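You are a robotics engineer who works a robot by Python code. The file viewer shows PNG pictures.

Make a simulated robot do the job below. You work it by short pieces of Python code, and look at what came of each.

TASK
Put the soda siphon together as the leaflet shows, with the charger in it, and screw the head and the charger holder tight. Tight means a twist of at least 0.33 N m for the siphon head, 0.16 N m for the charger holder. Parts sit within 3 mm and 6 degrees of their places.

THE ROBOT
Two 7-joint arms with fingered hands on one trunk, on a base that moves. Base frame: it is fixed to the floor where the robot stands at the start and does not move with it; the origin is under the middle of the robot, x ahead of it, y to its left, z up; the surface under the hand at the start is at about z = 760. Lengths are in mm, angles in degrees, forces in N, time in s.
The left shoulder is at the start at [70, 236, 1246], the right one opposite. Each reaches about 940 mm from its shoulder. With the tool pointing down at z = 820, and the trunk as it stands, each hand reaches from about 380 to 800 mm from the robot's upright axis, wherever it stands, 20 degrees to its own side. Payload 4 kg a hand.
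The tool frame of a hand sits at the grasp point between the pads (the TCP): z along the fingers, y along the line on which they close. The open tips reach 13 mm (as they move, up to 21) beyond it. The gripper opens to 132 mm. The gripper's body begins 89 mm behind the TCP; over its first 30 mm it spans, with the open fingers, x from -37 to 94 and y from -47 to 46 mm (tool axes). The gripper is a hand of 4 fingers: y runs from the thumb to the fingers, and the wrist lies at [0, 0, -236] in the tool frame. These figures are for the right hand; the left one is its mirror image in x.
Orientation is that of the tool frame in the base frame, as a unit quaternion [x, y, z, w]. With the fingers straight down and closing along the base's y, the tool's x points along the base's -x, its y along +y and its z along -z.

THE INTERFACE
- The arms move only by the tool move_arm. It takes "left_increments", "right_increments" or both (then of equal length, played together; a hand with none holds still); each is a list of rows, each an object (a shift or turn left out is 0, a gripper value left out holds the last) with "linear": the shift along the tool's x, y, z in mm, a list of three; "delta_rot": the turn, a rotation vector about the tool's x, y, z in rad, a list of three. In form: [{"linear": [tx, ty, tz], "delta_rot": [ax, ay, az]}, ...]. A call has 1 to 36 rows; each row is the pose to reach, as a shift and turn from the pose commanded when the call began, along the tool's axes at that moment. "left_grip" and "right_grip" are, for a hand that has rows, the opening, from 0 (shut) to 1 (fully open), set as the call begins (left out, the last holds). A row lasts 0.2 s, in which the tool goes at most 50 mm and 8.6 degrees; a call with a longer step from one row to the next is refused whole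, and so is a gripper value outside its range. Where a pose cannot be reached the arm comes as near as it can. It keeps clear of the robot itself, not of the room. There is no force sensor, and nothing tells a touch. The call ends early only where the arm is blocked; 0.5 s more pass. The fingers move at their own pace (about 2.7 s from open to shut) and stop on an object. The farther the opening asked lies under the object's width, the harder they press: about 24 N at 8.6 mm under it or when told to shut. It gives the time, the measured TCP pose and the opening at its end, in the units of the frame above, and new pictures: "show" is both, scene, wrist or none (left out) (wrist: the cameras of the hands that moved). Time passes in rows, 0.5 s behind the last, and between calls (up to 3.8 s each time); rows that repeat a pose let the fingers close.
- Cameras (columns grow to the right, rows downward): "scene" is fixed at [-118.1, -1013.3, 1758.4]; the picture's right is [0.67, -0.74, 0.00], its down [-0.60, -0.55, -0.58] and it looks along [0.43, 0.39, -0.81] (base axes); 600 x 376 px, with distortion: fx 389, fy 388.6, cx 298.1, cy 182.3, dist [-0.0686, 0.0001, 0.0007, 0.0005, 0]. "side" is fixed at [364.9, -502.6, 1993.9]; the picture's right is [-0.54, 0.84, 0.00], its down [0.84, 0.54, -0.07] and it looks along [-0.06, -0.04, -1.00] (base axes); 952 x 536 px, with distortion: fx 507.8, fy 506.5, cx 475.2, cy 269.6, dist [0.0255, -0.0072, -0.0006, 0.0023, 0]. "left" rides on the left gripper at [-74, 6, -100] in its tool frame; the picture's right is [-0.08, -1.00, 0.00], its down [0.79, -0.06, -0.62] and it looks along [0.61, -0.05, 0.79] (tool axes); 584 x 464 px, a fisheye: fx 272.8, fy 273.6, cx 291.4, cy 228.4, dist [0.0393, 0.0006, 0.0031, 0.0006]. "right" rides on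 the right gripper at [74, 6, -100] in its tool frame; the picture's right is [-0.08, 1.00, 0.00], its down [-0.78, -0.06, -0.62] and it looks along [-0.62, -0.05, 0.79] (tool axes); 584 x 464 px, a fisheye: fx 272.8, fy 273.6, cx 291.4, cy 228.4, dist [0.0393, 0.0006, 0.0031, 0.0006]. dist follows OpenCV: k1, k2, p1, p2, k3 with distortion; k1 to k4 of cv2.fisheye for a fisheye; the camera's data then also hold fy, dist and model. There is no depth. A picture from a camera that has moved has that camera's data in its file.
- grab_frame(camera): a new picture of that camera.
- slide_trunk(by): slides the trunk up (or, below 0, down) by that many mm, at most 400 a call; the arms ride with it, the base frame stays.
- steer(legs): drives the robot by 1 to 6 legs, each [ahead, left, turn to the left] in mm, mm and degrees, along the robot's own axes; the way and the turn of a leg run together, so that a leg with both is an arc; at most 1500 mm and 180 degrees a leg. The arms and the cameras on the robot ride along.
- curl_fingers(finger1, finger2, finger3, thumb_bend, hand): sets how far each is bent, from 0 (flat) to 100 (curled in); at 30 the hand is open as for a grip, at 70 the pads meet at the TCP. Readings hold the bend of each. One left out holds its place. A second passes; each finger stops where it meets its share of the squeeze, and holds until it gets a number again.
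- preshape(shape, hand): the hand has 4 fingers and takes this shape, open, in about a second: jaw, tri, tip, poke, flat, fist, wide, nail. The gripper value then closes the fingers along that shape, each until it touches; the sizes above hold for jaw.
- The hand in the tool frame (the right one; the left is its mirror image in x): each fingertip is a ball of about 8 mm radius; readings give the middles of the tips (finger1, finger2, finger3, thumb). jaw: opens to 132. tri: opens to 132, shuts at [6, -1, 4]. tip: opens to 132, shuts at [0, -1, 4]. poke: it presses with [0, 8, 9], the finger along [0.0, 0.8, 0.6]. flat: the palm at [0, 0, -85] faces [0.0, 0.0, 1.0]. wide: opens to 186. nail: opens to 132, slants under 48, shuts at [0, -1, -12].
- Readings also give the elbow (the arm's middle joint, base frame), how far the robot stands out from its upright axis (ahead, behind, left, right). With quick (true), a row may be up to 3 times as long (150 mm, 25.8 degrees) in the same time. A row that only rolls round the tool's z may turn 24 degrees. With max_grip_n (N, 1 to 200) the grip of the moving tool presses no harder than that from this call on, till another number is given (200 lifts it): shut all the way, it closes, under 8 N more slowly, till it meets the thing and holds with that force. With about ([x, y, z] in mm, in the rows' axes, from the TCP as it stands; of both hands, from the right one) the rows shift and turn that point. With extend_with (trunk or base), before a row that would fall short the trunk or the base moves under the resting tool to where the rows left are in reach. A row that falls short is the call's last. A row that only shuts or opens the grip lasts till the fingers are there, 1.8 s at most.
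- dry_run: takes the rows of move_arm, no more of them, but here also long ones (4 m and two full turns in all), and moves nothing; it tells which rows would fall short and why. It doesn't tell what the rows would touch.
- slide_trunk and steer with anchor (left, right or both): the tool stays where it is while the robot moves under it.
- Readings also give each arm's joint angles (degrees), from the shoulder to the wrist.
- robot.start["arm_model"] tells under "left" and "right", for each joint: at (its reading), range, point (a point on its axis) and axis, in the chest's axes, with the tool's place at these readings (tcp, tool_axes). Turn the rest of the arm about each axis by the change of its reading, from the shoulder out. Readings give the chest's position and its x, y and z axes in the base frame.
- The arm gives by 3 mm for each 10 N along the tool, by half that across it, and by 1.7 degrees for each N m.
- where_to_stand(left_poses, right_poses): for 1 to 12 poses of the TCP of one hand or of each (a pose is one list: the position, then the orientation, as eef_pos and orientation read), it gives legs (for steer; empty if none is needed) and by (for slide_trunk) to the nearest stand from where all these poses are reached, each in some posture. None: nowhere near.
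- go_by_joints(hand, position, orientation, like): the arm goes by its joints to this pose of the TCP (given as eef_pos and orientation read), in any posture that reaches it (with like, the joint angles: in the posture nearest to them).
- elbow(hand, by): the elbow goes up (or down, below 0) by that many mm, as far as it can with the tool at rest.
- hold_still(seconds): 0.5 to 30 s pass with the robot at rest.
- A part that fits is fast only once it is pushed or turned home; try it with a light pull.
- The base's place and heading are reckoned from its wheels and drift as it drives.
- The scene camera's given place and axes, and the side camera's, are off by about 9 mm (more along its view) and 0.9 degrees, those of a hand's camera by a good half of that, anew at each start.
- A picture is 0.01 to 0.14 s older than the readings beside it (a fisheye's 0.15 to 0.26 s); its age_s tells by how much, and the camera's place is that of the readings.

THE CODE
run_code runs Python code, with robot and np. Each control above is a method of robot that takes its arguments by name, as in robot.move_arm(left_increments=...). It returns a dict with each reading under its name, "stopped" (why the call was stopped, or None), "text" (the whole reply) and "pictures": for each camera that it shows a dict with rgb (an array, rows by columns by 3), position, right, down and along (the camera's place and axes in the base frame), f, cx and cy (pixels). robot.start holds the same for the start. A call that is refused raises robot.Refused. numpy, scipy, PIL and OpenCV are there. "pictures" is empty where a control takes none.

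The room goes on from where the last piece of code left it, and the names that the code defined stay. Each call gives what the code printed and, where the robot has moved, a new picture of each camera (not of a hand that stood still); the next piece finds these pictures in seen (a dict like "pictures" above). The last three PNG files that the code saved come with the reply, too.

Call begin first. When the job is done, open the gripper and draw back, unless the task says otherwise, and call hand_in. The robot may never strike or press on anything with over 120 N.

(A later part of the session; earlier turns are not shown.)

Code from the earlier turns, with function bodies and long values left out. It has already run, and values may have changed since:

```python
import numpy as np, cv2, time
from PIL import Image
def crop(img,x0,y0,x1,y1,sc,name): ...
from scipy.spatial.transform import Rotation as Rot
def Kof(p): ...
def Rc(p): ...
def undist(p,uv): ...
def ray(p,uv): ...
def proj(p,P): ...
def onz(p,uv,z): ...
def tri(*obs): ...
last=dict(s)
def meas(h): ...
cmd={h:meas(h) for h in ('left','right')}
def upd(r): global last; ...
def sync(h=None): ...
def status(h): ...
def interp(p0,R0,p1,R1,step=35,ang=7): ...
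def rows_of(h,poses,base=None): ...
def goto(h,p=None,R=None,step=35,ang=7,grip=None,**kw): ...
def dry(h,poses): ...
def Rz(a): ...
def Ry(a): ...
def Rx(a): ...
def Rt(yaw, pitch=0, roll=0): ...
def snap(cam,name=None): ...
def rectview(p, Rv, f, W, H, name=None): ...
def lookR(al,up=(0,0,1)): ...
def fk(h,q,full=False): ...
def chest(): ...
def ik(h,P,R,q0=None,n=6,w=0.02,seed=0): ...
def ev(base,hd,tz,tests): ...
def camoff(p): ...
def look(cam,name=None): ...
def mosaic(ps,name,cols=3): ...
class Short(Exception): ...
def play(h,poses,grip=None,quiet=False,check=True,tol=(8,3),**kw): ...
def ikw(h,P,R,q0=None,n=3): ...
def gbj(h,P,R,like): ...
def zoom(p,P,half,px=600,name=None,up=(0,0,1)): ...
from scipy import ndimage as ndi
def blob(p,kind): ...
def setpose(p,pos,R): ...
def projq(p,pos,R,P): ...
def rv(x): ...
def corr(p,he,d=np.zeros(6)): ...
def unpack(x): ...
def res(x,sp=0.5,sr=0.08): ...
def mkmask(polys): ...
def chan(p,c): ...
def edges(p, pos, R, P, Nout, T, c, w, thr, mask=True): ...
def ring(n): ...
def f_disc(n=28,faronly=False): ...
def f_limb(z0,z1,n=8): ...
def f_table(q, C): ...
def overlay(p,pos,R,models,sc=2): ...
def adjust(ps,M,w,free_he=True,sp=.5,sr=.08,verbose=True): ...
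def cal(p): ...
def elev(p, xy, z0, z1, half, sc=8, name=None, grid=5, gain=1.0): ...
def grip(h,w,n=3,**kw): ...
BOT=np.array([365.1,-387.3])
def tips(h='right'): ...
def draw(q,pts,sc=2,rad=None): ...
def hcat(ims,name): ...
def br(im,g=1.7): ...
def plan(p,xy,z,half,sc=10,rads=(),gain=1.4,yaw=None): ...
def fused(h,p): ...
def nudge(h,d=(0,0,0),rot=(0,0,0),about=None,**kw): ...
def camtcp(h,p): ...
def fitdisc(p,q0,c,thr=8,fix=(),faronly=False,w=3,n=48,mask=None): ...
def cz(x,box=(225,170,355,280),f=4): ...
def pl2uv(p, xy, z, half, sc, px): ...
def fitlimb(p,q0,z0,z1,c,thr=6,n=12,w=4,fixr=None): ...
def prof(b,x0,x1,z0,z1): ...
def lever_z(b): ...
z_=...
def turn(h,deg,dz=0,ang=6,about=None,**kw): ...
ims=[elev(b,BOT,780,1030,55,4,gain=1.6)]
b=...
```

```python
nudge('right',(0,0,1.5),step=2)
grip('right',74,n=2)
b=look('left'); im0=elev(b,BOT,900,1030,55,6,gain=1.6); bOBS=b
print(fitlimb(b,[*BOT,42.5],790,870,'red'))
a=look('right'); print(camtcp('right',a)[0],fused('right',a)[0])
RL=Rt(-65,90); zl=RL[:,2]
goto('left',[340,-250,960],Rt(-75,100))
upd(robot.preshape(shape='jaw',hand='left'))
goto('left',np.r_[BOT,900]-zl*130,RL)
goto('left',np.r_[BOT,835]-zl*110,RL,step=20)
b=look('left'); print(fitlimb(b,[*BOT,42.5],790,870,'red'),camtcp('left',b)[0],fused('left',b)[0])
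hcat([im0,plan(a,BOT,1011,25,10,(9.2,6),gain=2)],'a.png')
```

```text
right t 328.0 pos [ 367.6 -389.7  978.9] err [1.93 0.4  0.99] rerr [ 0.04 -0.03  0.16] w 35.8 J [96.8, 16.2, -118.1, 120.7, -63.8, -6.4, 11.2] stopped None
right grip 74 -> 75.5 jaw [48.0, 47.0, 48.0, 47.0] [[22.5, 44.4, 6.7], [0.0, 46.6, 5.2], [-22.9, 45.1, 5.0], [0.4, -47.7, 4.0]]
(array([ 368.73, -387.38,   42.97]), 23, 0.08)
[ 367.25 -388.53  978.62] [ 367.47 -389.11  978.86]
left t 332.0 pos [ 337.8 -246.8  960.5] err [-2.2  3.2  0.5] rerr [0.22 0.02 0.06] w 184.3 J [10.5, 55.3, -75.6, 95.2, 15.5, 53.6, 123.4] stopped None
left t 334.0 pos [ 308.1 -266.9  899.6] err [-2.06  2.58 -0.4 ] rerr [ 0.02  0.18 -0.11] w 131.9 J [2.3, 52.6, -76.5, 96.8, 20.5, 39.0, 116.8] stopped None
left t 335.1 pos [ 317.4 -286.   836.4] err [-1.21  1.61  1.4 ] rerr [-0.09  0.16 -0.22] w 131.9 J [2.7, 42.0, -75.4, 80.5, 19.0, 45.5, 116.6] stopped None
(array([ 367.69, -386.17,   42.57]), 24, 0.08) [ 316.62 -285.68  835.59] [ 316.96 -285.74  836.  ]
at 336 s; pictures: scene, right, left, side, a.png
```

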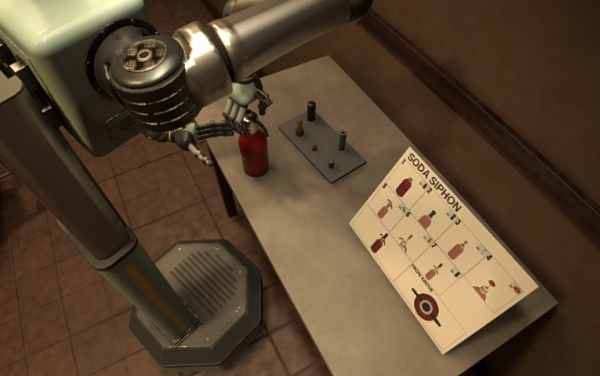

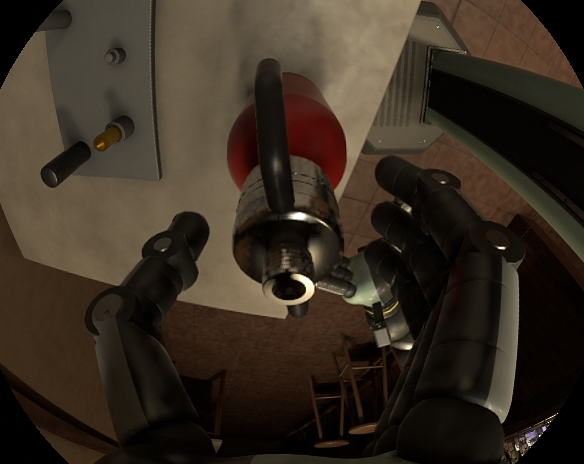

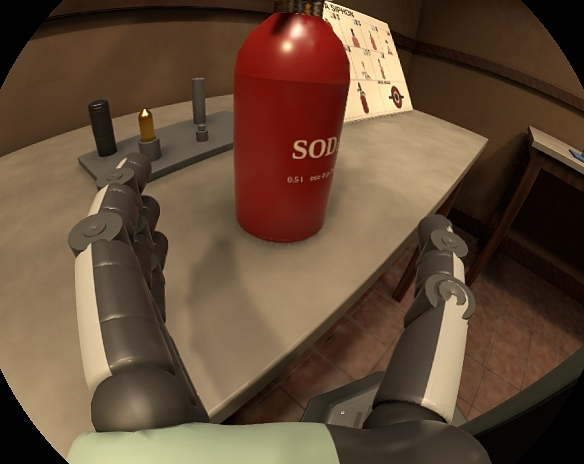

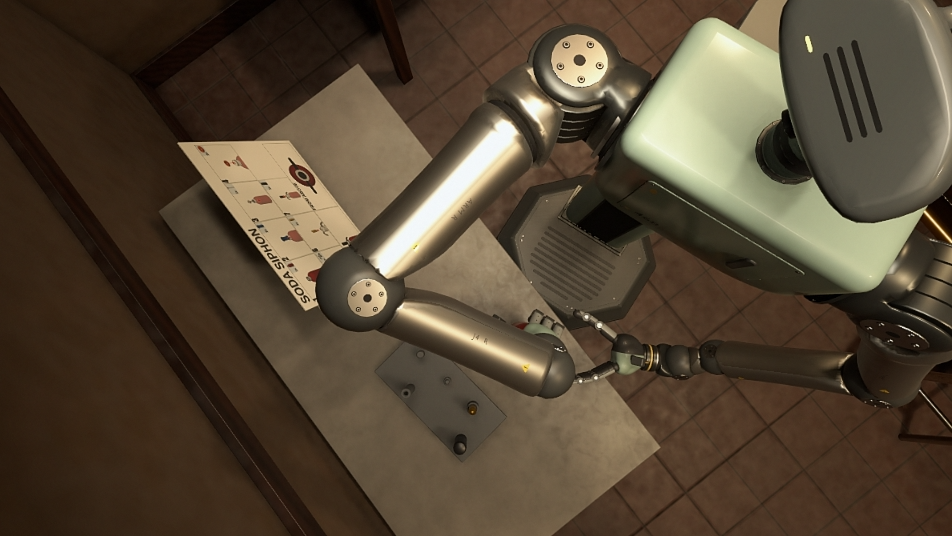

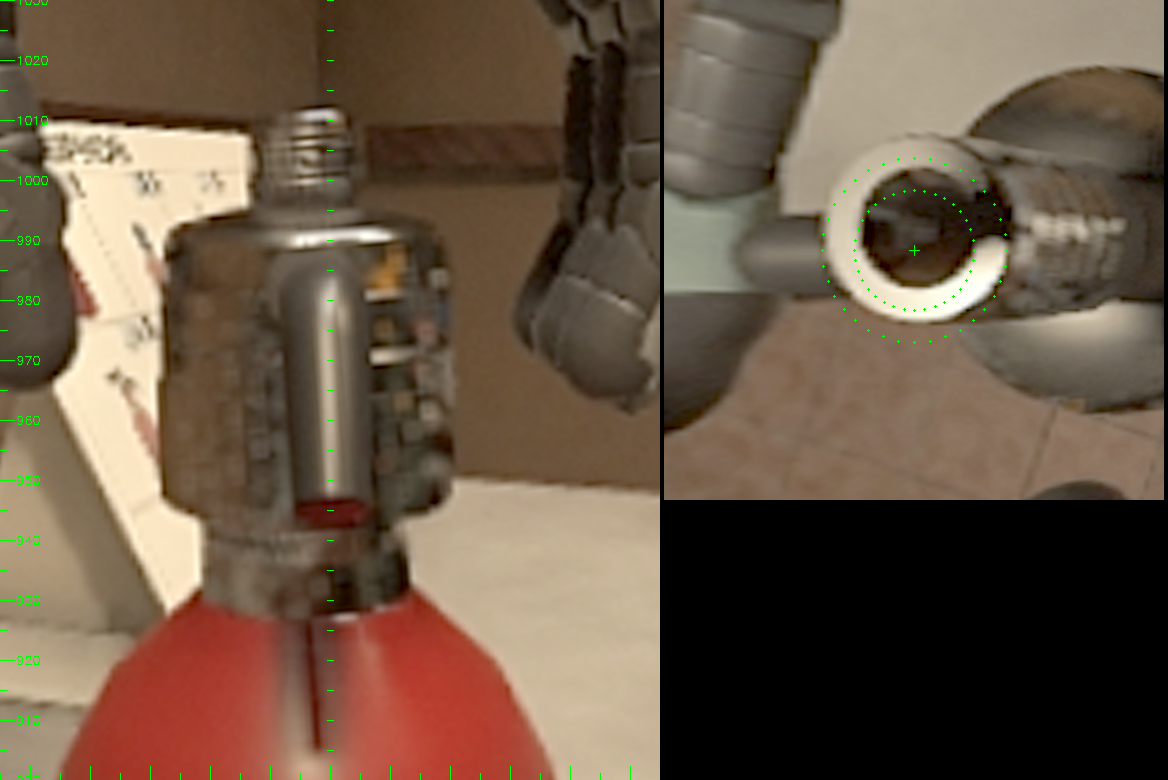

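```python
BOT=np.array([367.4,-387.3])
goto('left',np.r_[BOT+[1.4,-1.7],835]-zl*2,RL,step=12)
grip('left',100,n=2)
b=look('left'); Pc,Rcam=camtcp('left',b); print(Pc,fused('left',b)[0])
q=fitlimb(b,[*BOT,42.5],780,800,'red'); print(q,Rcam.T@(np.r_[q[0][:2],835]-Pc))
hcat([cv2.resize(b['rgb'],None,fx=2,fy=2,interpolation=cv2.INTER_CUBIC)],'a.png')
```

```text
left t 338.1 pos [ 367.6 -386.5  834.8] err [-0.35  0.69 -0.2 ] rerr [ 0.02  0.18 -0.11] w 131.9 J [9.1, 29.7, -76.4, 75.4, 15.0, 37.4, 115.2] stopped None
left grip 100 -> 99.5 jaw [40.0, 40.0, 40.0, 40.0] [[-23.3, 57.4, 6.6], [-0.3, 57.6, 6.0], [23.0, 58.1, 6.1], [-0.2, -59.5, 4.5]]
[ 367.62 -385.55  835.97] [ 367.26 -385.88  835.33]
(array([ 366.82, -387.52,   41.88]), 15, 0.05) [ 0.97 -1.55  1.45]
at 341 s; pictures: scene, left, side, a.png
```

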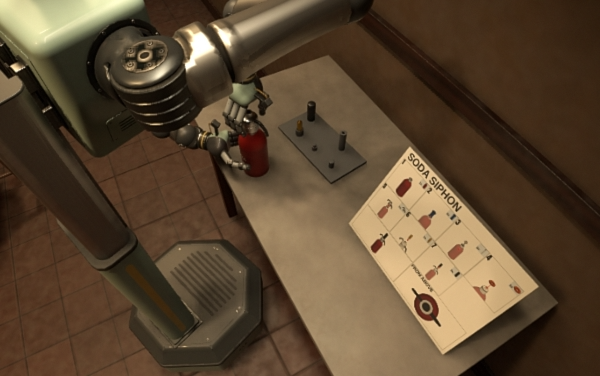

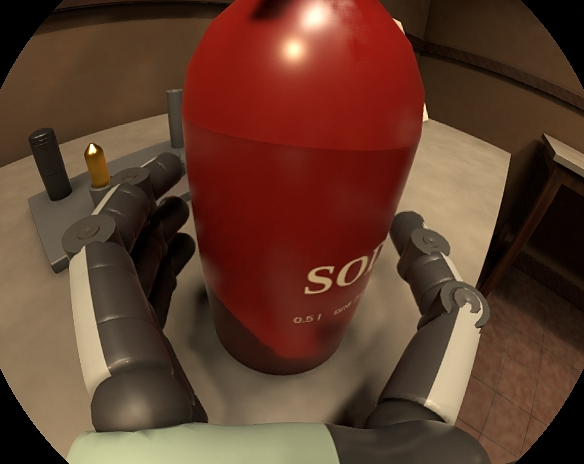

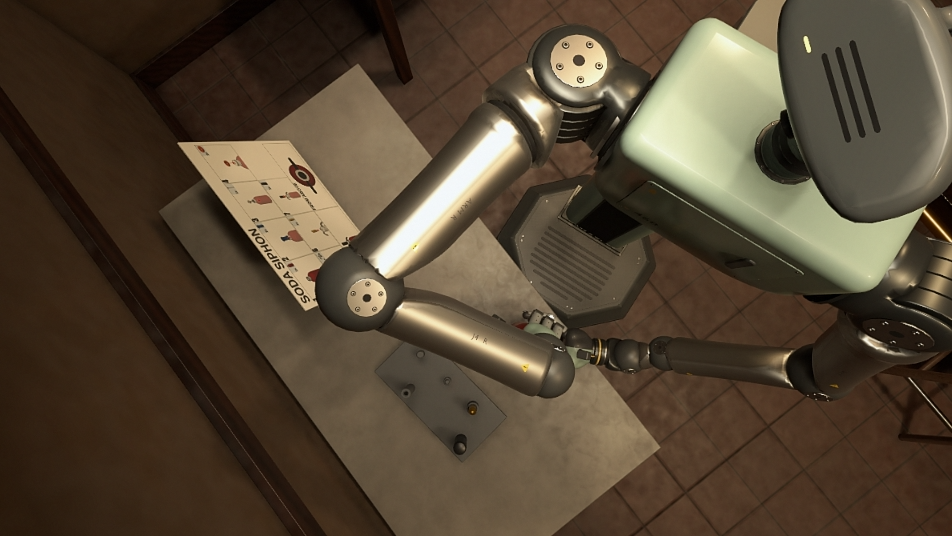

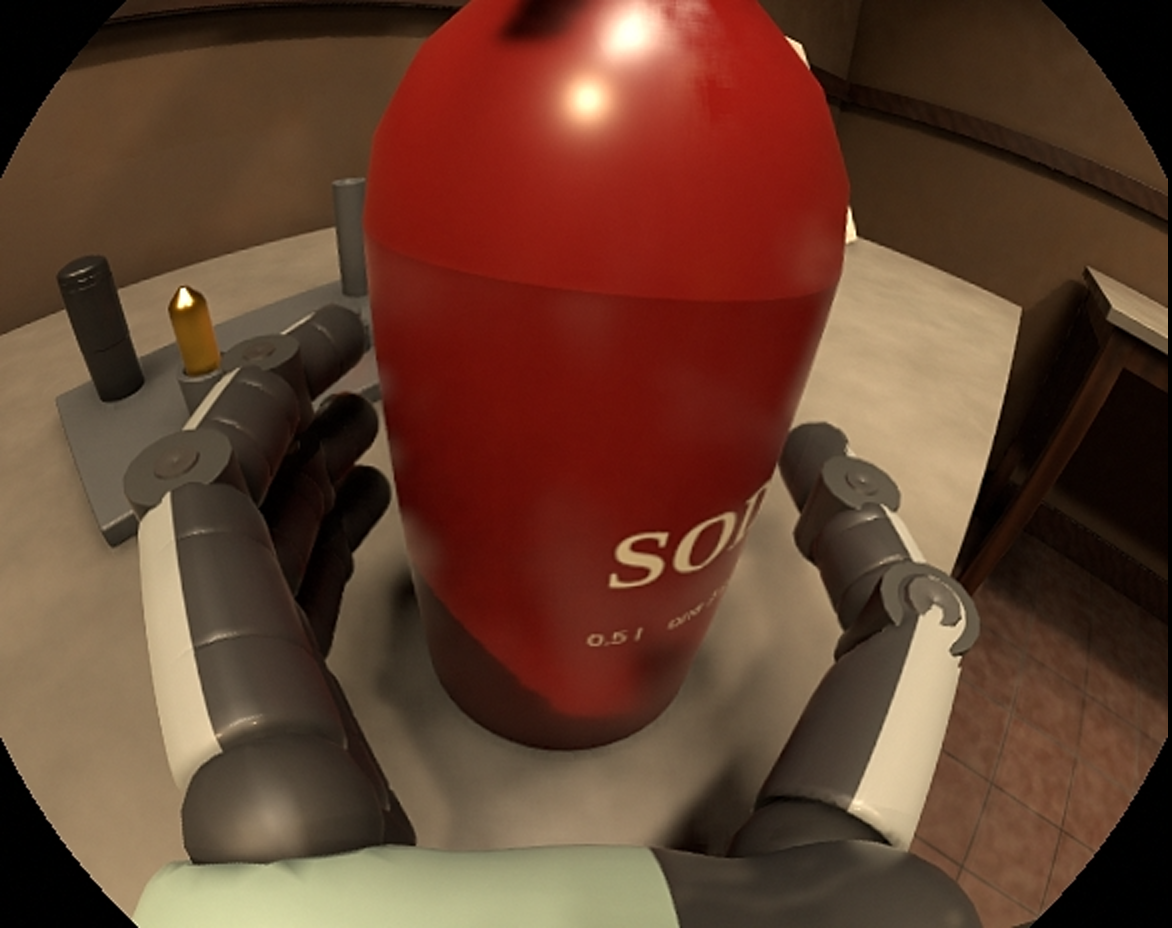

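```python
nudge('left',-1.2*RL[:,1],step=2)
grip('left',0,n=8,max_grip_n=7)
grip('left',0,n=4,max_grip_n=24)
b=look('left'); a=look('right'); status('left'); bG=b
print(camtcp('right',a)[0])
hcat([plan(a,BOT,1011,25,10,(9.2,6),gain=2),plan(a,BOT,885,55,6,(42.5,))],'a.png')
```

```text
left t 341.1 pos [ 364.8 -385.9  834.5] err [-2.07  1.79 -0.5 ] rerr [-0.01  0.29 -0.22] w 99.8 J [8.9, 29.8, -76.5, 75.5, 15.0, 37.3, 115.1] stopped None
left grip 0 -> 81.8 jaw [45.0, 45.0, 45.0, 46.0] [[-22.5, 50.6, 5.4], [0.1, 50.1, 4.6], [23.3, 49.2, 4.5], [0.0, -47.7, 3.7]]
left grip 0 -> 77.1 jaw [46.0, 45.0, 45.0, 48.0] [[-22.4, 48.0, 5.0], [0.2, 49.1, 5.0], [22.7, 49.1, 5.2], [0.5, -46.0, 4.5]]
left t 346.4 pos [ 365.2 -386.1  834.5] err [-1.67  1.59 -0.5 ] rerr [ 0.11  0.32 -0.11] w 77.0 J [8.9, 29.7, -76.5, 75.5, 15.0, 37.2, 115.1] stopped None
[ 367.23 -389.    978.61]
at 346 s; pictures: scene, left, side, a.png
```

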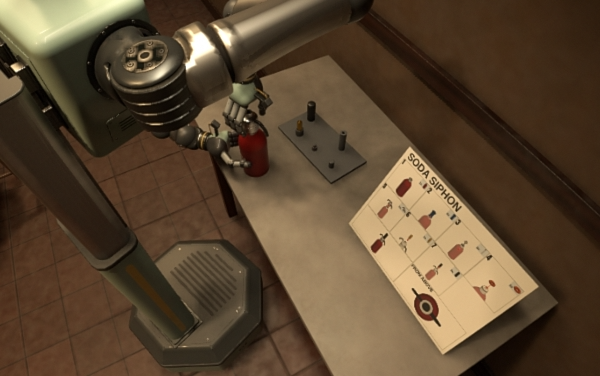

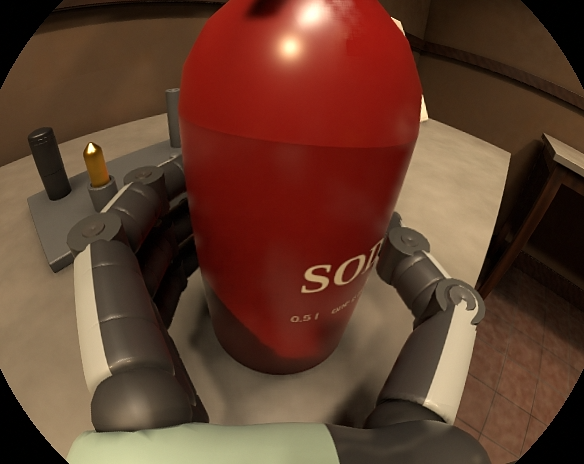

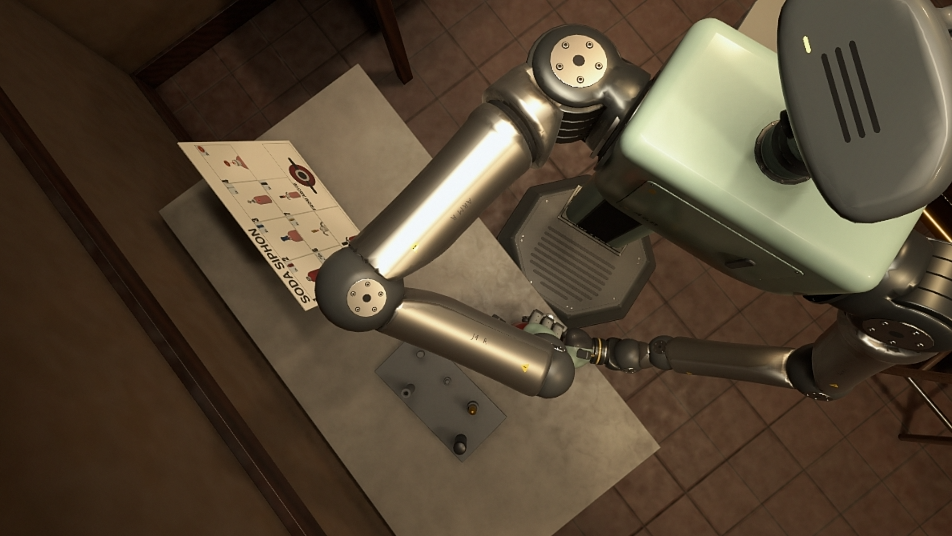

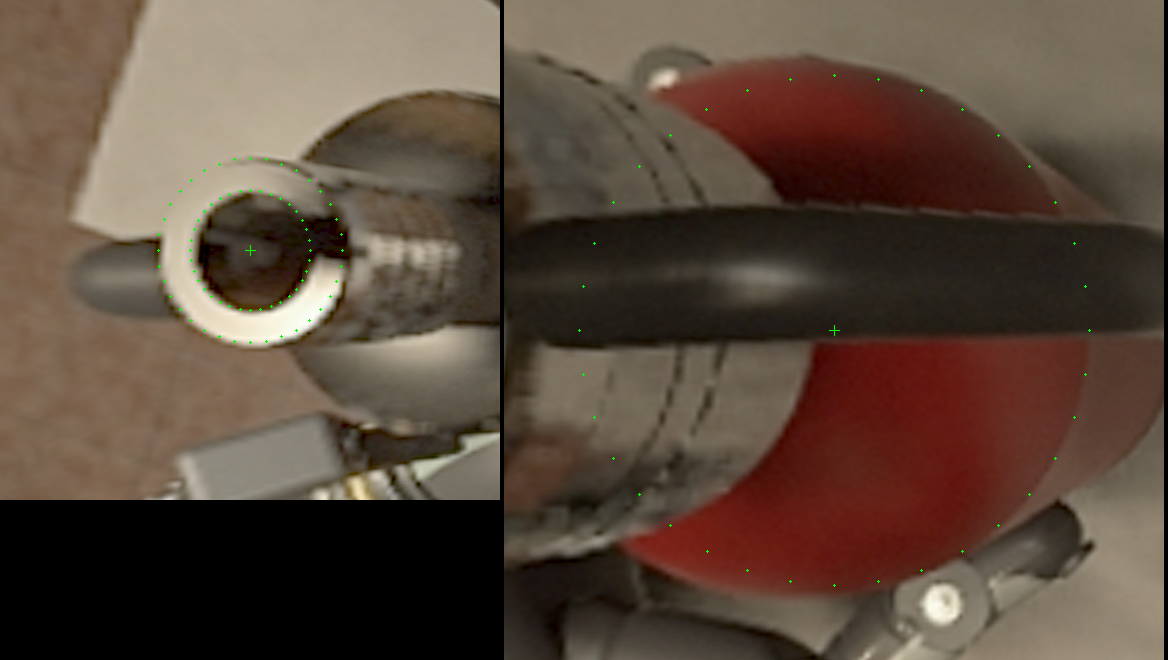

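```python
def match(p0,p1,box,m=30):
    g0=cv2.cvtColor(p0['rgb'],cv2.COLOR_RGB2GRAY).astype(np.float32); g1=cv2.cvtColor(p1['rgb'],cv2.COLOR_RGB2GRAY).astype(np.float32)
    x0,y0,x1,y1=box; T=g0[y0:y1,x0:x1]; X0=max(0,x0-m);Y0=max(0,y0-m); S=g1[Y0:y1+m,X0:x1+m]
    r=cv2.matchTemplate(S,T,cv2.TM_CCOEFF_NORMED); j,i=np.unravel_index(r.argmax(),r.shape)
    def sub(a,b,c): return .5*(a-c)/(a-2*b+c)
    dx=sub(*r[j,i-1:i+2]) if 0<i<r.shape[1]-1 else 0; dy=sub(*r[j-1:j+2,i]) if 0<j<r.shape[0]-1 else 0
    return np.array([X0+i+dx-x0,Y0+j+dy-y0,r.max()])
def yawerr(h,p=None):
    e=np.degrees(Rot.from_matrix(meas(h)[1]@cmd[h][1].T).as_rotvec())[2]
    if p is None: return e
    return np.array([e,np.degrees(Rot.from_matrix(camtcp(h,p)[1]@cmd[h][1].T).as_rotvec())[2]])
def yaw(h='right'):
    R=cmd[h][1]; return np.degrees(np.arctan2(-R[1,0],-R[0,0]))
def spoutcol(a,row=85):
    v=ndi.gaussian_filter1d(a['rgb'][row-3:row+4].astype(float).mean(0).sum(1),1); 
    w=ndi.uniform_filter1d(v,24); return 200+int(np.argmin(w[200:380]))
def rep(tag=''):
    a=look('right'); b=snap('left'); 
    print(tag,'yaw %.0f'%yaw(),'z cmd %.1f'%cmd['right'][0][2],'tcp',fused('right',a)[0],'lagR',yawerr('right',a),'lagL',yawerr('left',b),'label',match(bG,b,(300,260,350,298))[:2],'w',last['right_width'],'J7',last['right_joint angles'][6])
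    return a,b
nudge('right',(0,0.9,0),step=2)
grip('right',58,n=1)
grip('right',0,n=6,max_grip_n=20)
a0,b0=rep('gripped'); ims=[cz(a0,(190,40,400,330),2)]
nudge('right',(0,0,-1.5),step=1,quiet=True)
for i in range(3):
    turn('right',-30,-0.25,quiet=True); a,b=rep(); ims.append(cz(a,(190,40,400,330),2))
hcat(ims,'a.png')
```

```text
right t 346.9 pos [ 367.4 -389.8  978.4] err [ 1.73 -0.6   0.49] rerr [ 0.2  -0.03  0.16] w 75.3 J [96.8, 16.2, -118.0, 120.7, -63.9, -6.4, 11.2] stopped None
right grip 58 -> 54.9 jaw [53.0, 53.0, 53.0, 53.0] [[23.0, 35.5, 6.4], [-0.3, 36.1, 5.1], [-23.2, 34.9, 4.8], [-0.5, -36.9, 3.8]]
right grip 0 -> 35.0 jaw [66.0, 58.0, 64.0, 56.0] [[22.5, 15.0, 5.9], [0.8, 29.1, 5.5], [-22.7, 19.6, 4.7], [0.5, -31.5, 3.4]]
gripped yaw 90 z cmd 977.9 tcp [ 367.11 -388.37  978.06] lagR [0.16 0.09] lagL [-0.11 -0.1 ] label [-0.03  0.27] w 35.0 J7 11.3
 yaw 60 z cmd 976.2 tcp [ 367.3  -388.65  977.79] lagR [0.16 0.21] lagL [-0.22 -0.27] label [-0.96  0.09] w 34.5 J7 40.1
 yaw 30 z cmd 975.9 tcp [ 366.97 -387.75  977.2 ] lagR [0.02 0.01] lagL [-0.11 -0.27] label [-1.15 -0.14] w 34.5 J7 69.3
 yaw 0 z cmd 975.7 tcp [ 367.49 -386.95  978.09] lagR [-0.11 -0.13] lagL [-0.22 -0.29] label [-0.62 -0.86] w 34.5 J7 99.3
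at 358 s; pictures: scene, right, left, side, a.png
```

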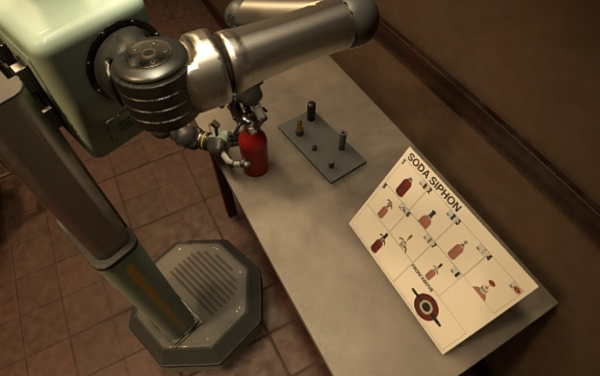

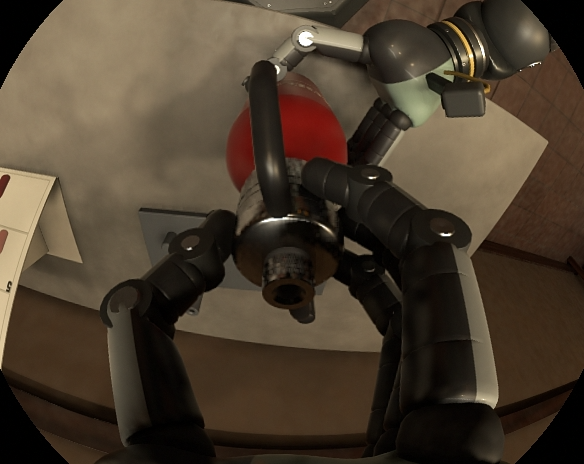

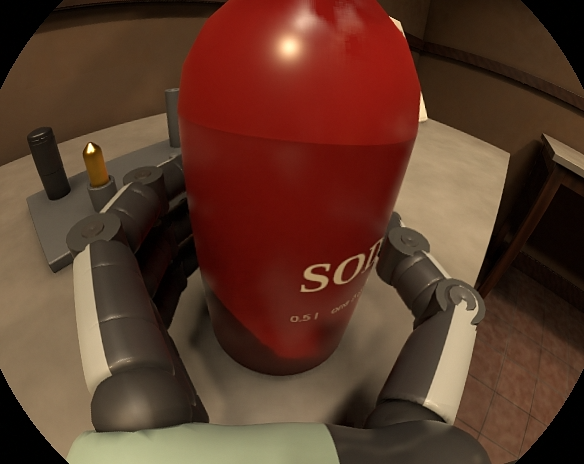

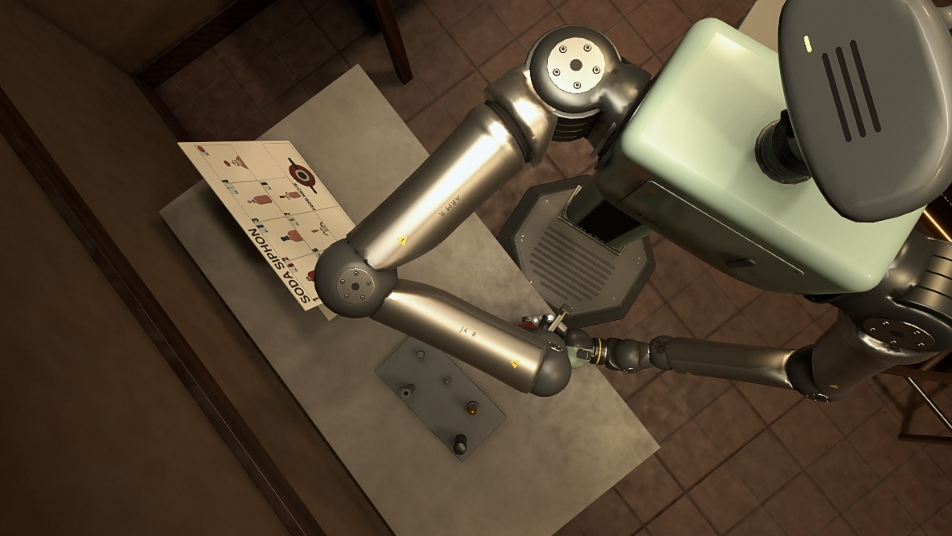

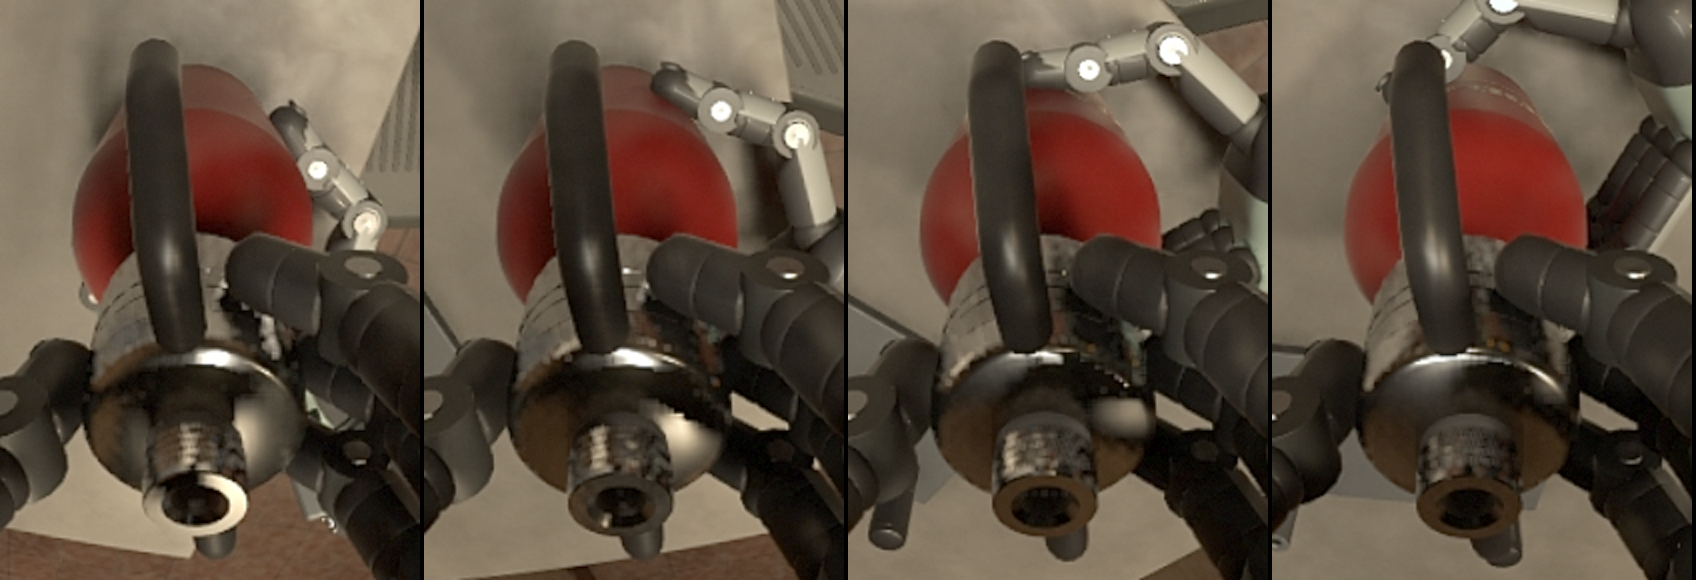

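```python
def regrip(back=180,lift=45,w_open=76,force=20,zoff=0,wmid=58):
    P,R=cmd['right']; zc=meas('right')[0][2]
    goto('right',[P[0],P[1],P[2]+1.2],quiet=True)
    grip('right',w_open,n=1)
    P=cmd['right'][0].copy()
    nudge('right',(0,0,lift),step=12,quiet=True)
    turn('right',back,ang=8.4,quiet=True)
    goto('right',P+[0,0,zoff+0.8],step=10,quiet=True)
    grip('right',wmid,n=1)
turn('right',-45,-0.4,quiet=True); a,b=rep()
regrip()
a,b=rep('open')
hcat([cz(a,(190,40,400,330),2),plan(a,BOT,1011,25,10,(9.2,6),gain=2),plan(a,BOT,878,55,5,(42.5,))],'a.png')
```

```text
yaw -45 z cmd 975.3 tcp [ 367.57 -387.5   977.28] lagR [-0.28 -0.3 ] lagL [-0.33 -0.29] label [ 0.19 -1.76] w 34.9 J7 145.5
right grip 76 -> 77.9 jaw [47.0, 47.0, 47.0, 46.0] [[23.1, 46.1, 5.6], [0.0, 46.9, 5.1], [-22.3, 46.3, 4.3], [-0.4, -50.4, 2.8]]
right grip 58 -> 57.8 jaw [52.0, 52.0, 53.0, 53.0] [[22.8, 36.9, 5.4], [1.1, 36.8, 5.4], [-22.3, 36.8, 5.2], [0.9, -38.4, 4.5]]
open yaw 135 z cmd 977.3 tcp [ 367.35 -386.94  979.47] lagR [-0.18 -0.12] lagL [-0.11 -0.19] label [0.41 0.26] w 57.4 J7 -29.8
at 372 s; pictures: scene, right, side, a.png
```

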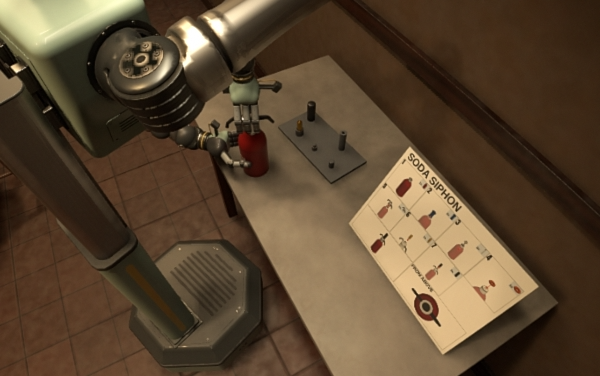

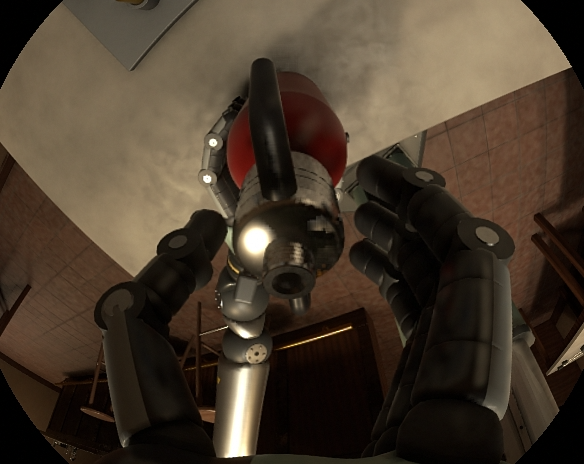

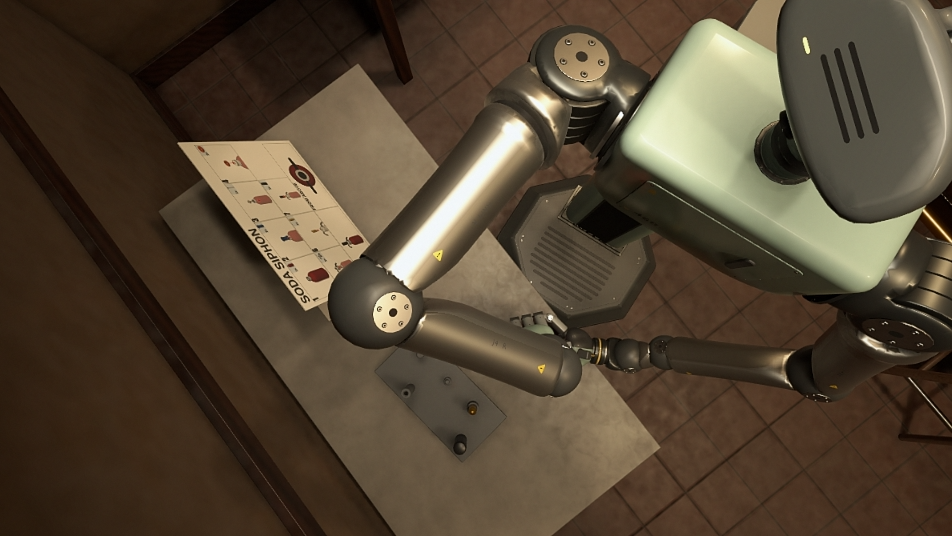

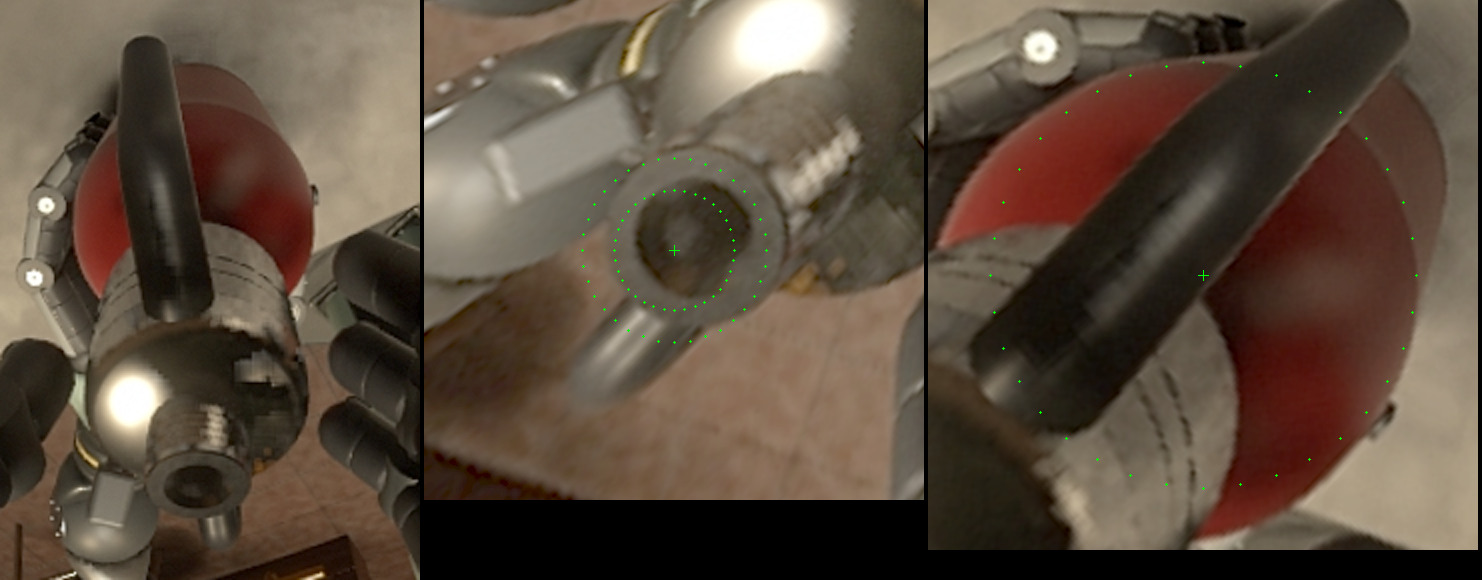

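```python
def stroke(total=180,stepdeg=30,pitch=3.0,box=(250,55,290,110),press=1.5,force=20):
    grip('right',0,n=6,max_grip_n=force)
    a0,b0=rep('gripped'); ims=[cz(a0,(190,40,400,330),2)]
    nudge('right',(0,0,-press),step=1,quiet=True)
    for i in range(int(total/stepdeg)):
        turn('right',-stepdeg,-pitch*stepdeg/360,quiet=True); a,b=rep(); ims.append(cz(a,(190,40,400,330),2))
        lab=match(bG,b,(300,260,350,298))
        if yawerr('right',a).mean()>0.5 or abs(lab[0])>4: print('RESISTANCE'); break
    hcat([ims[0]]+ims[1:][-3:],'a.png'); return a0,a,b
nudge('right',(0,0,-1.5),step=1,quiet=True)
a0,a,b=stroke()
```

```text
right grip 0 -> 34.6 jaw [65.0, 58.0, 64.0, 56.0] [[22.7, 16.3, 5.2], [-0.1, 27.9, 5.5], [-24.0, 16.8, 4.7], [0.2, -30.4, 3.0]]
gripped yaw 135 z cmd 975.8 tcp [ 367.26 -388.06  977.14] lagR [-0.28 -0.27] lagL [-0.11 -0.17] label [0.43 0.3 ] w 34.5 J7 -29.8
 yaw 105 z cmd 974.0 tcp [ 366.71 -387.28  976.75] lagR [-0.04 -0.01] lagL [-0.11 -0.24] label [0.18 0.31] w 34.4 J7 -1.4
 yaw 75 z cmd 973.8 tcp [ 366.46 -386.86  976.34] lagR [0.21 0.27] lagL [-0.29 -0.23] label [0.05 0.01] w 34.4 J7 27.1
 yaw 45 z cmd 973.5 tcp [ 366.99 -387.71  976.76] lagR [ 0.03 -0.04] lagL [-0.18 -0.22] label [ 0.13 -0.44] w 33.9 J7 55.9
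 yaw 15 z cmd 973.3 tcp [ 367.07 -387.45  976.86] lagR [-0.18 -0.23] lagL [-0.36 -0.33] label [ 0.34 -0.65] w 33.9 J7 85.5
 yaw -15 z cmd 973.0 tcp [ 367.47 -386.89  976.66] lagR [-0.17 -0.21] lagL [-0.25 -0.34] label [ 0.58 -0.78] w 33.9 J7 115.0
 yaw -45 z cmd 972.8 tcp [ 367.18 -387.05  975.33] lagR [-0.18 -0.19] lagL [-0.47 -0.3 ] label [ 0.85 -0.83] w 33.4 J7 145.7
at 387 s; pictures: scene, right, side, a.png
```

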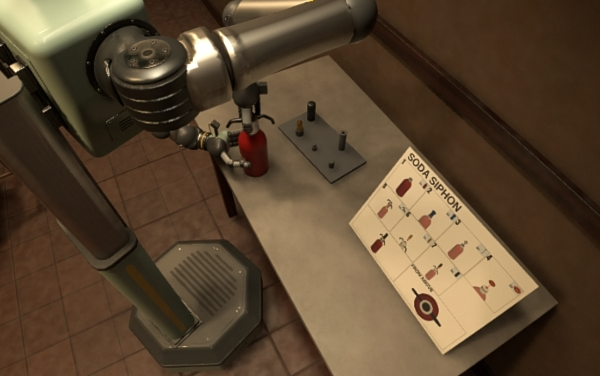

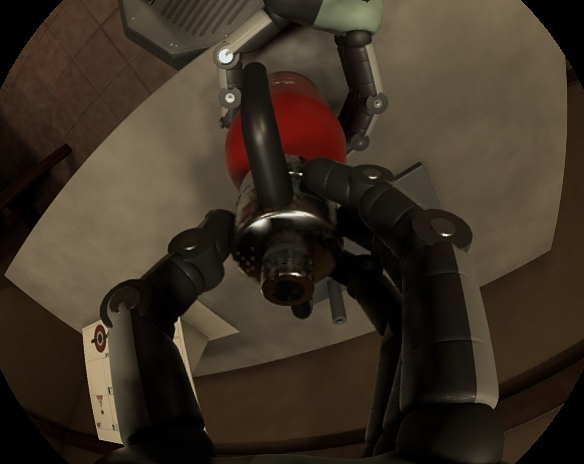

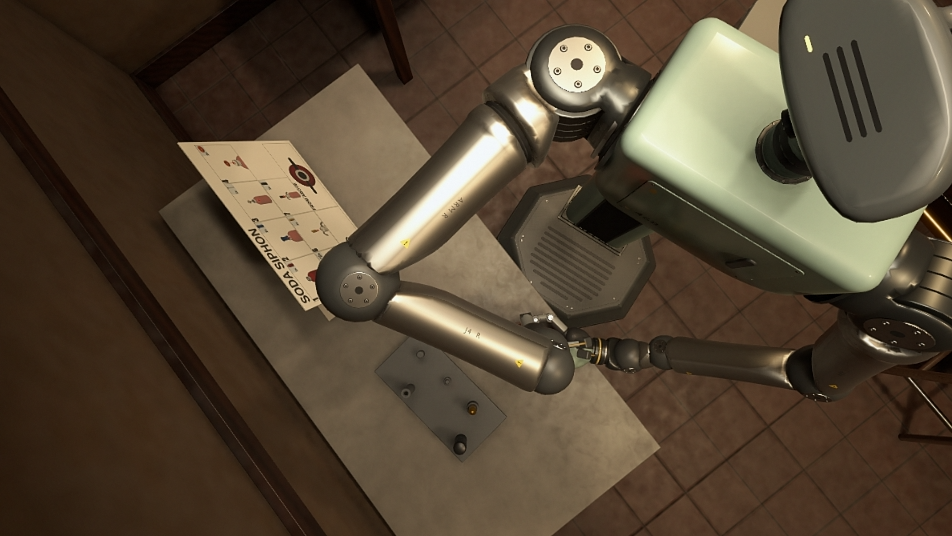

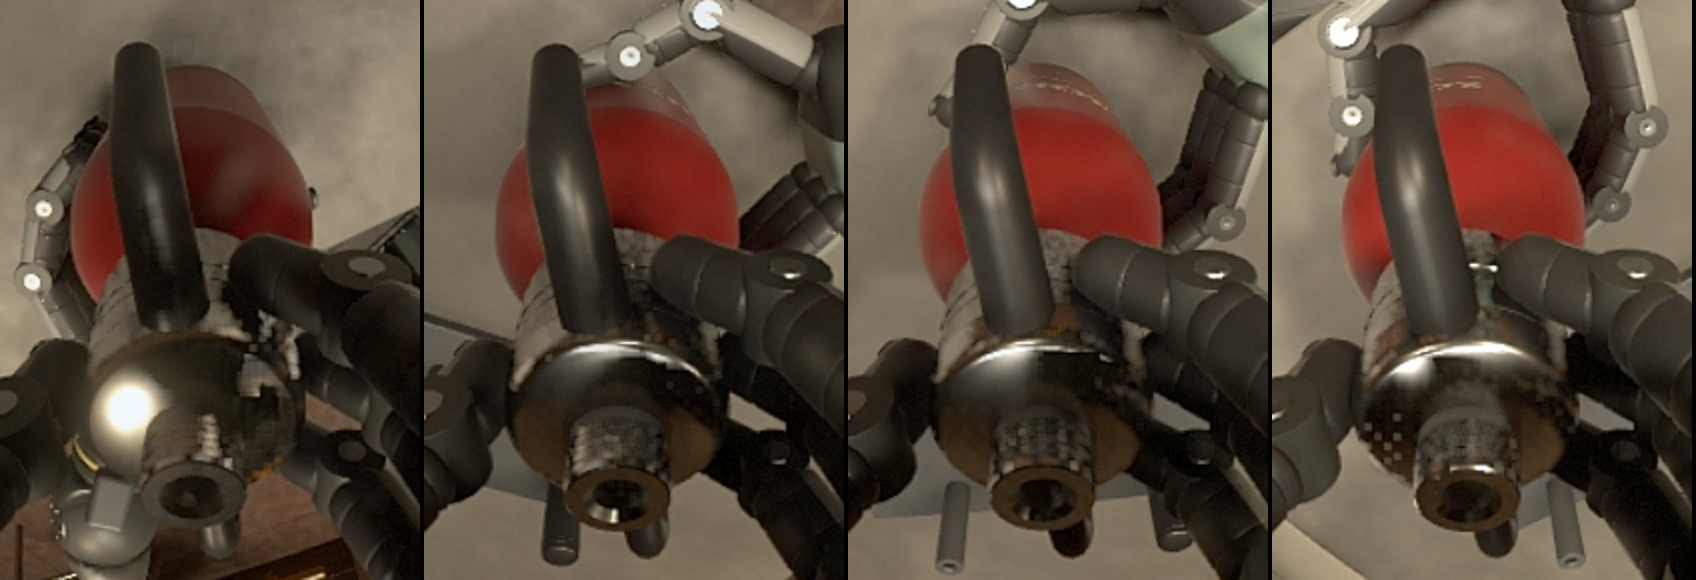

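```python
regrip(back=188,zoff=-1.0)
a,b=rep('open')
im=plan(a,BOT,1008,25,10,(9.2,6),gain=2); Image.fromarray(im).save('b.png')
a0,a,b=stroke(pitch=2.5,press=1.0)
```

```text
right grip 76 -> 77.6 jaw [47.0, 47.0, 47.0, 46.0] [[22.3, 45.9, 5.4], [-0.1, 45.9, 5.6], [-23.5, 45.4, 4.6], [-0.1, -49.6, 3.9]]
Traceback (most recent call last):
  File "code64", line 2, in <module>
    regrip(back=188,zoff=-1.0)
    ~~~~~~^^^^^^^^^^^^^^^^^^^^
  File "code62", line 8, in regrip
    turn('right',back,ang=8.4,quiet=True)
    ~~~~^^^^^^^^^^^^^^^^^^^^^^^^^^^^^^^^^
  File "code57", line 4, in turn
    return play(h,[(A+Rz(deg*i/n)@(P-A)+[0,0,dz*i/n],Rz(deg*i/n)@R) for i in range(1,n+1)],**kw)
  File "code10", line 10, in play
    if 'every row is in reach' not in d['text']: raise Short(d['text'])
                                                 ^^^^^^^^^^^^^^^^^^^^^^
Short: right hand would fall short: row 23 (row 23: joint 5, 7 at its end (1 is at the shoulder); short by 2.0 mm and 146.0 degrees; another posture of the arm reaches the last pose; with extend_with the robot looks for a place from which the rows are in reach)
right fingertips at the last pose, as now bent (base frame): [[358.0, -439.0, 1016.0], [339.0, -425.0, 1016.0], [321.0, -411.0, 1016.0], [396.0, -350.0, 1015.0]]
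at 391 s; pictures: scene, right, left, side
```

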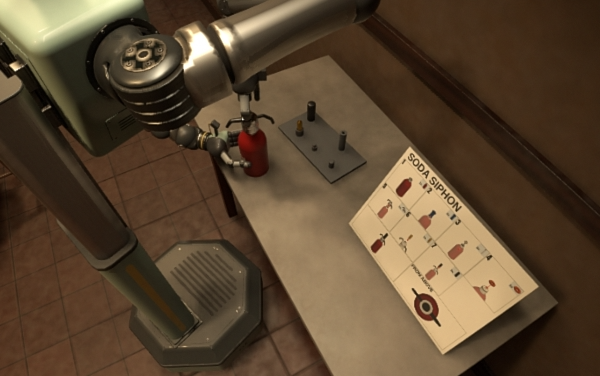

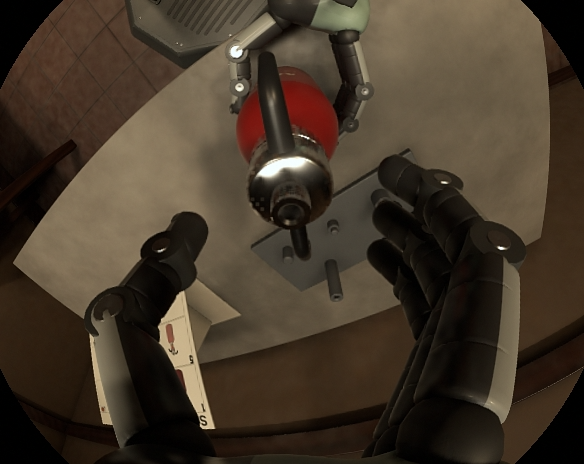

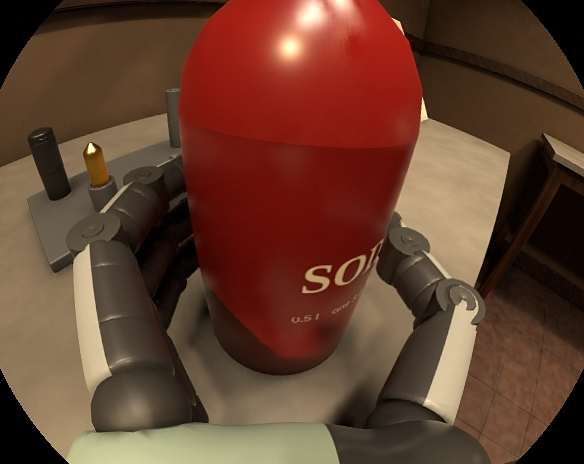

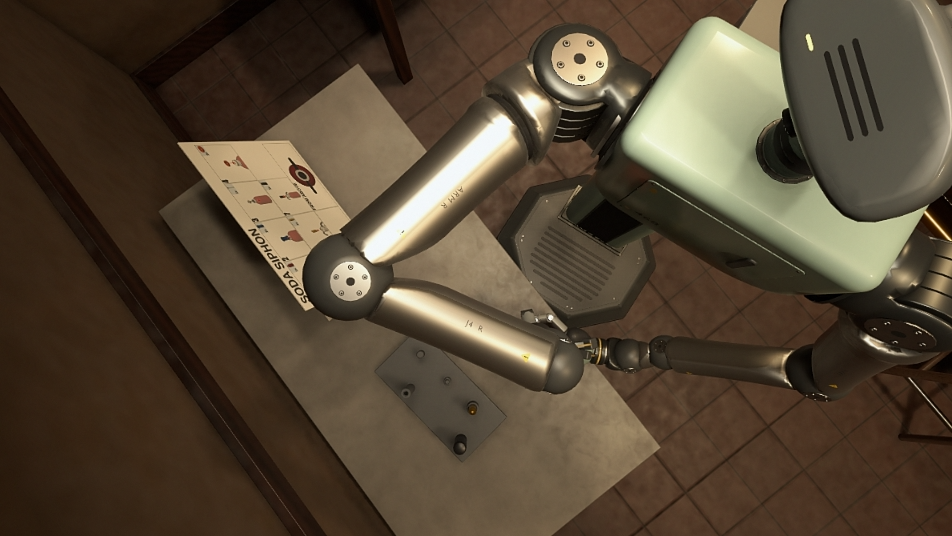

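```python
_turn=turn
def turn(h,deg,dz=0,**kw):
    n=int(np.ceil(abs(deg)/120))
    for i in range(n): r=_turn(h,deg/n,dz/n,**kw)
    return r
turn('right',188,ang=8.4,quiet=True)
nudge('right',(0,0,-45.2),step=10)
grip('right',58,n=1)
a,b=rep('open')
im=plan(a,BOT,1008,25,10,(9.2,6),gain=2); Image.fromarray(im).save('b.png')
a0,a,b=stroke(pitch=2.5,press=1.0)
```

```text
right t 397.9 pos [ 367.7 -387.3  974.9] err [2.03 1.9  1.14] rerr [-0.02 -0.01 -0.19] w 77.3 J [103.7, 10.4, -126.6, 120.9, -54.7, -4.1, -37.9] stopped None
right grip 58 -> 57.8 jaw [53.0, 53.0, 52.0, 53.0] [[23.7, 36.7, 5.7], [0.4, 37.4, 4.4], [-22.8, 36.4, 5.4], [-0.4, -37.5, 4.4]]
open yaw 143 z cmd 973.8 tcp [ 367.61 -386.99  975.63] lagR [-0.19 -0.15] lagL [-0.33 -0.21] label [0.85 0.14] w 58.2 J7 -37.9
right grip 0 -> 36.3 jaw [65.0, 58.0, 64.0, 56.0] [[23.0, 16.4, 4.9], [0.6, 28.7, 5.2], [-23.5, 16.9, 4.4], [-0.7, -31.0, 3.0]]
gripped yaw 143 z cmd 973.8 tcp [ 367.06 -387.11  975.71] lagR [-0.19 -0.19] lagL [-0.18 -0.2 ] label [0.82 0.14] w 36.2 J7 -37.9
 yaw 113 z cmd 972.5 tcp [ 367.42 -387.48  974.05] lagR [-0.16 -0.11] lagL [-0.4  -0.28] label [ 0.6 -0. ] w 35.9 J7 -9.7
 yaw 83 z cmd 972.3 tcp [ 366.64 -387.83  974.81] lagR [-0.05  0.04] lagL [-0.18 -0.26] label [ 0.51 -0.23] w 35.9 J7 18.9
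 yaw 53 z cmd 972.1 tcp [ 367.33 -387.89  974.09] lagR [-0.02 -0.14] lagL [-0.11 -0.26] label [ 0.73 -0.64] w 35.6 J7 47.6
 yaw 23 z cmd 971.9 tcp [ 367.26 -387.47  973.66] lagR [-0.27 -0.19] lagL [-0.22 -0.26] label [ 0.51 -0.28] w 35.6 J7 77.2
 yaw -7 z cmd 971.7 tcp [ 367.18 -388.67  974.  ] lagR [ 0.01 -0.13] lagL [-0.22 -0.3 ] label [ 0.95 -0.92] w 35.6 J7 106.8
 yaw -37 z cmd 971.5 tcp [ 367.09 -388.11  973.23] lagR [-0.2  -0.23] lagL [-0.29 -0.29] label [ 1.   -1.14] w 35.5 J7 136.9
at 414 s; pictures: scene, right, left, side, b.png, a.png
```

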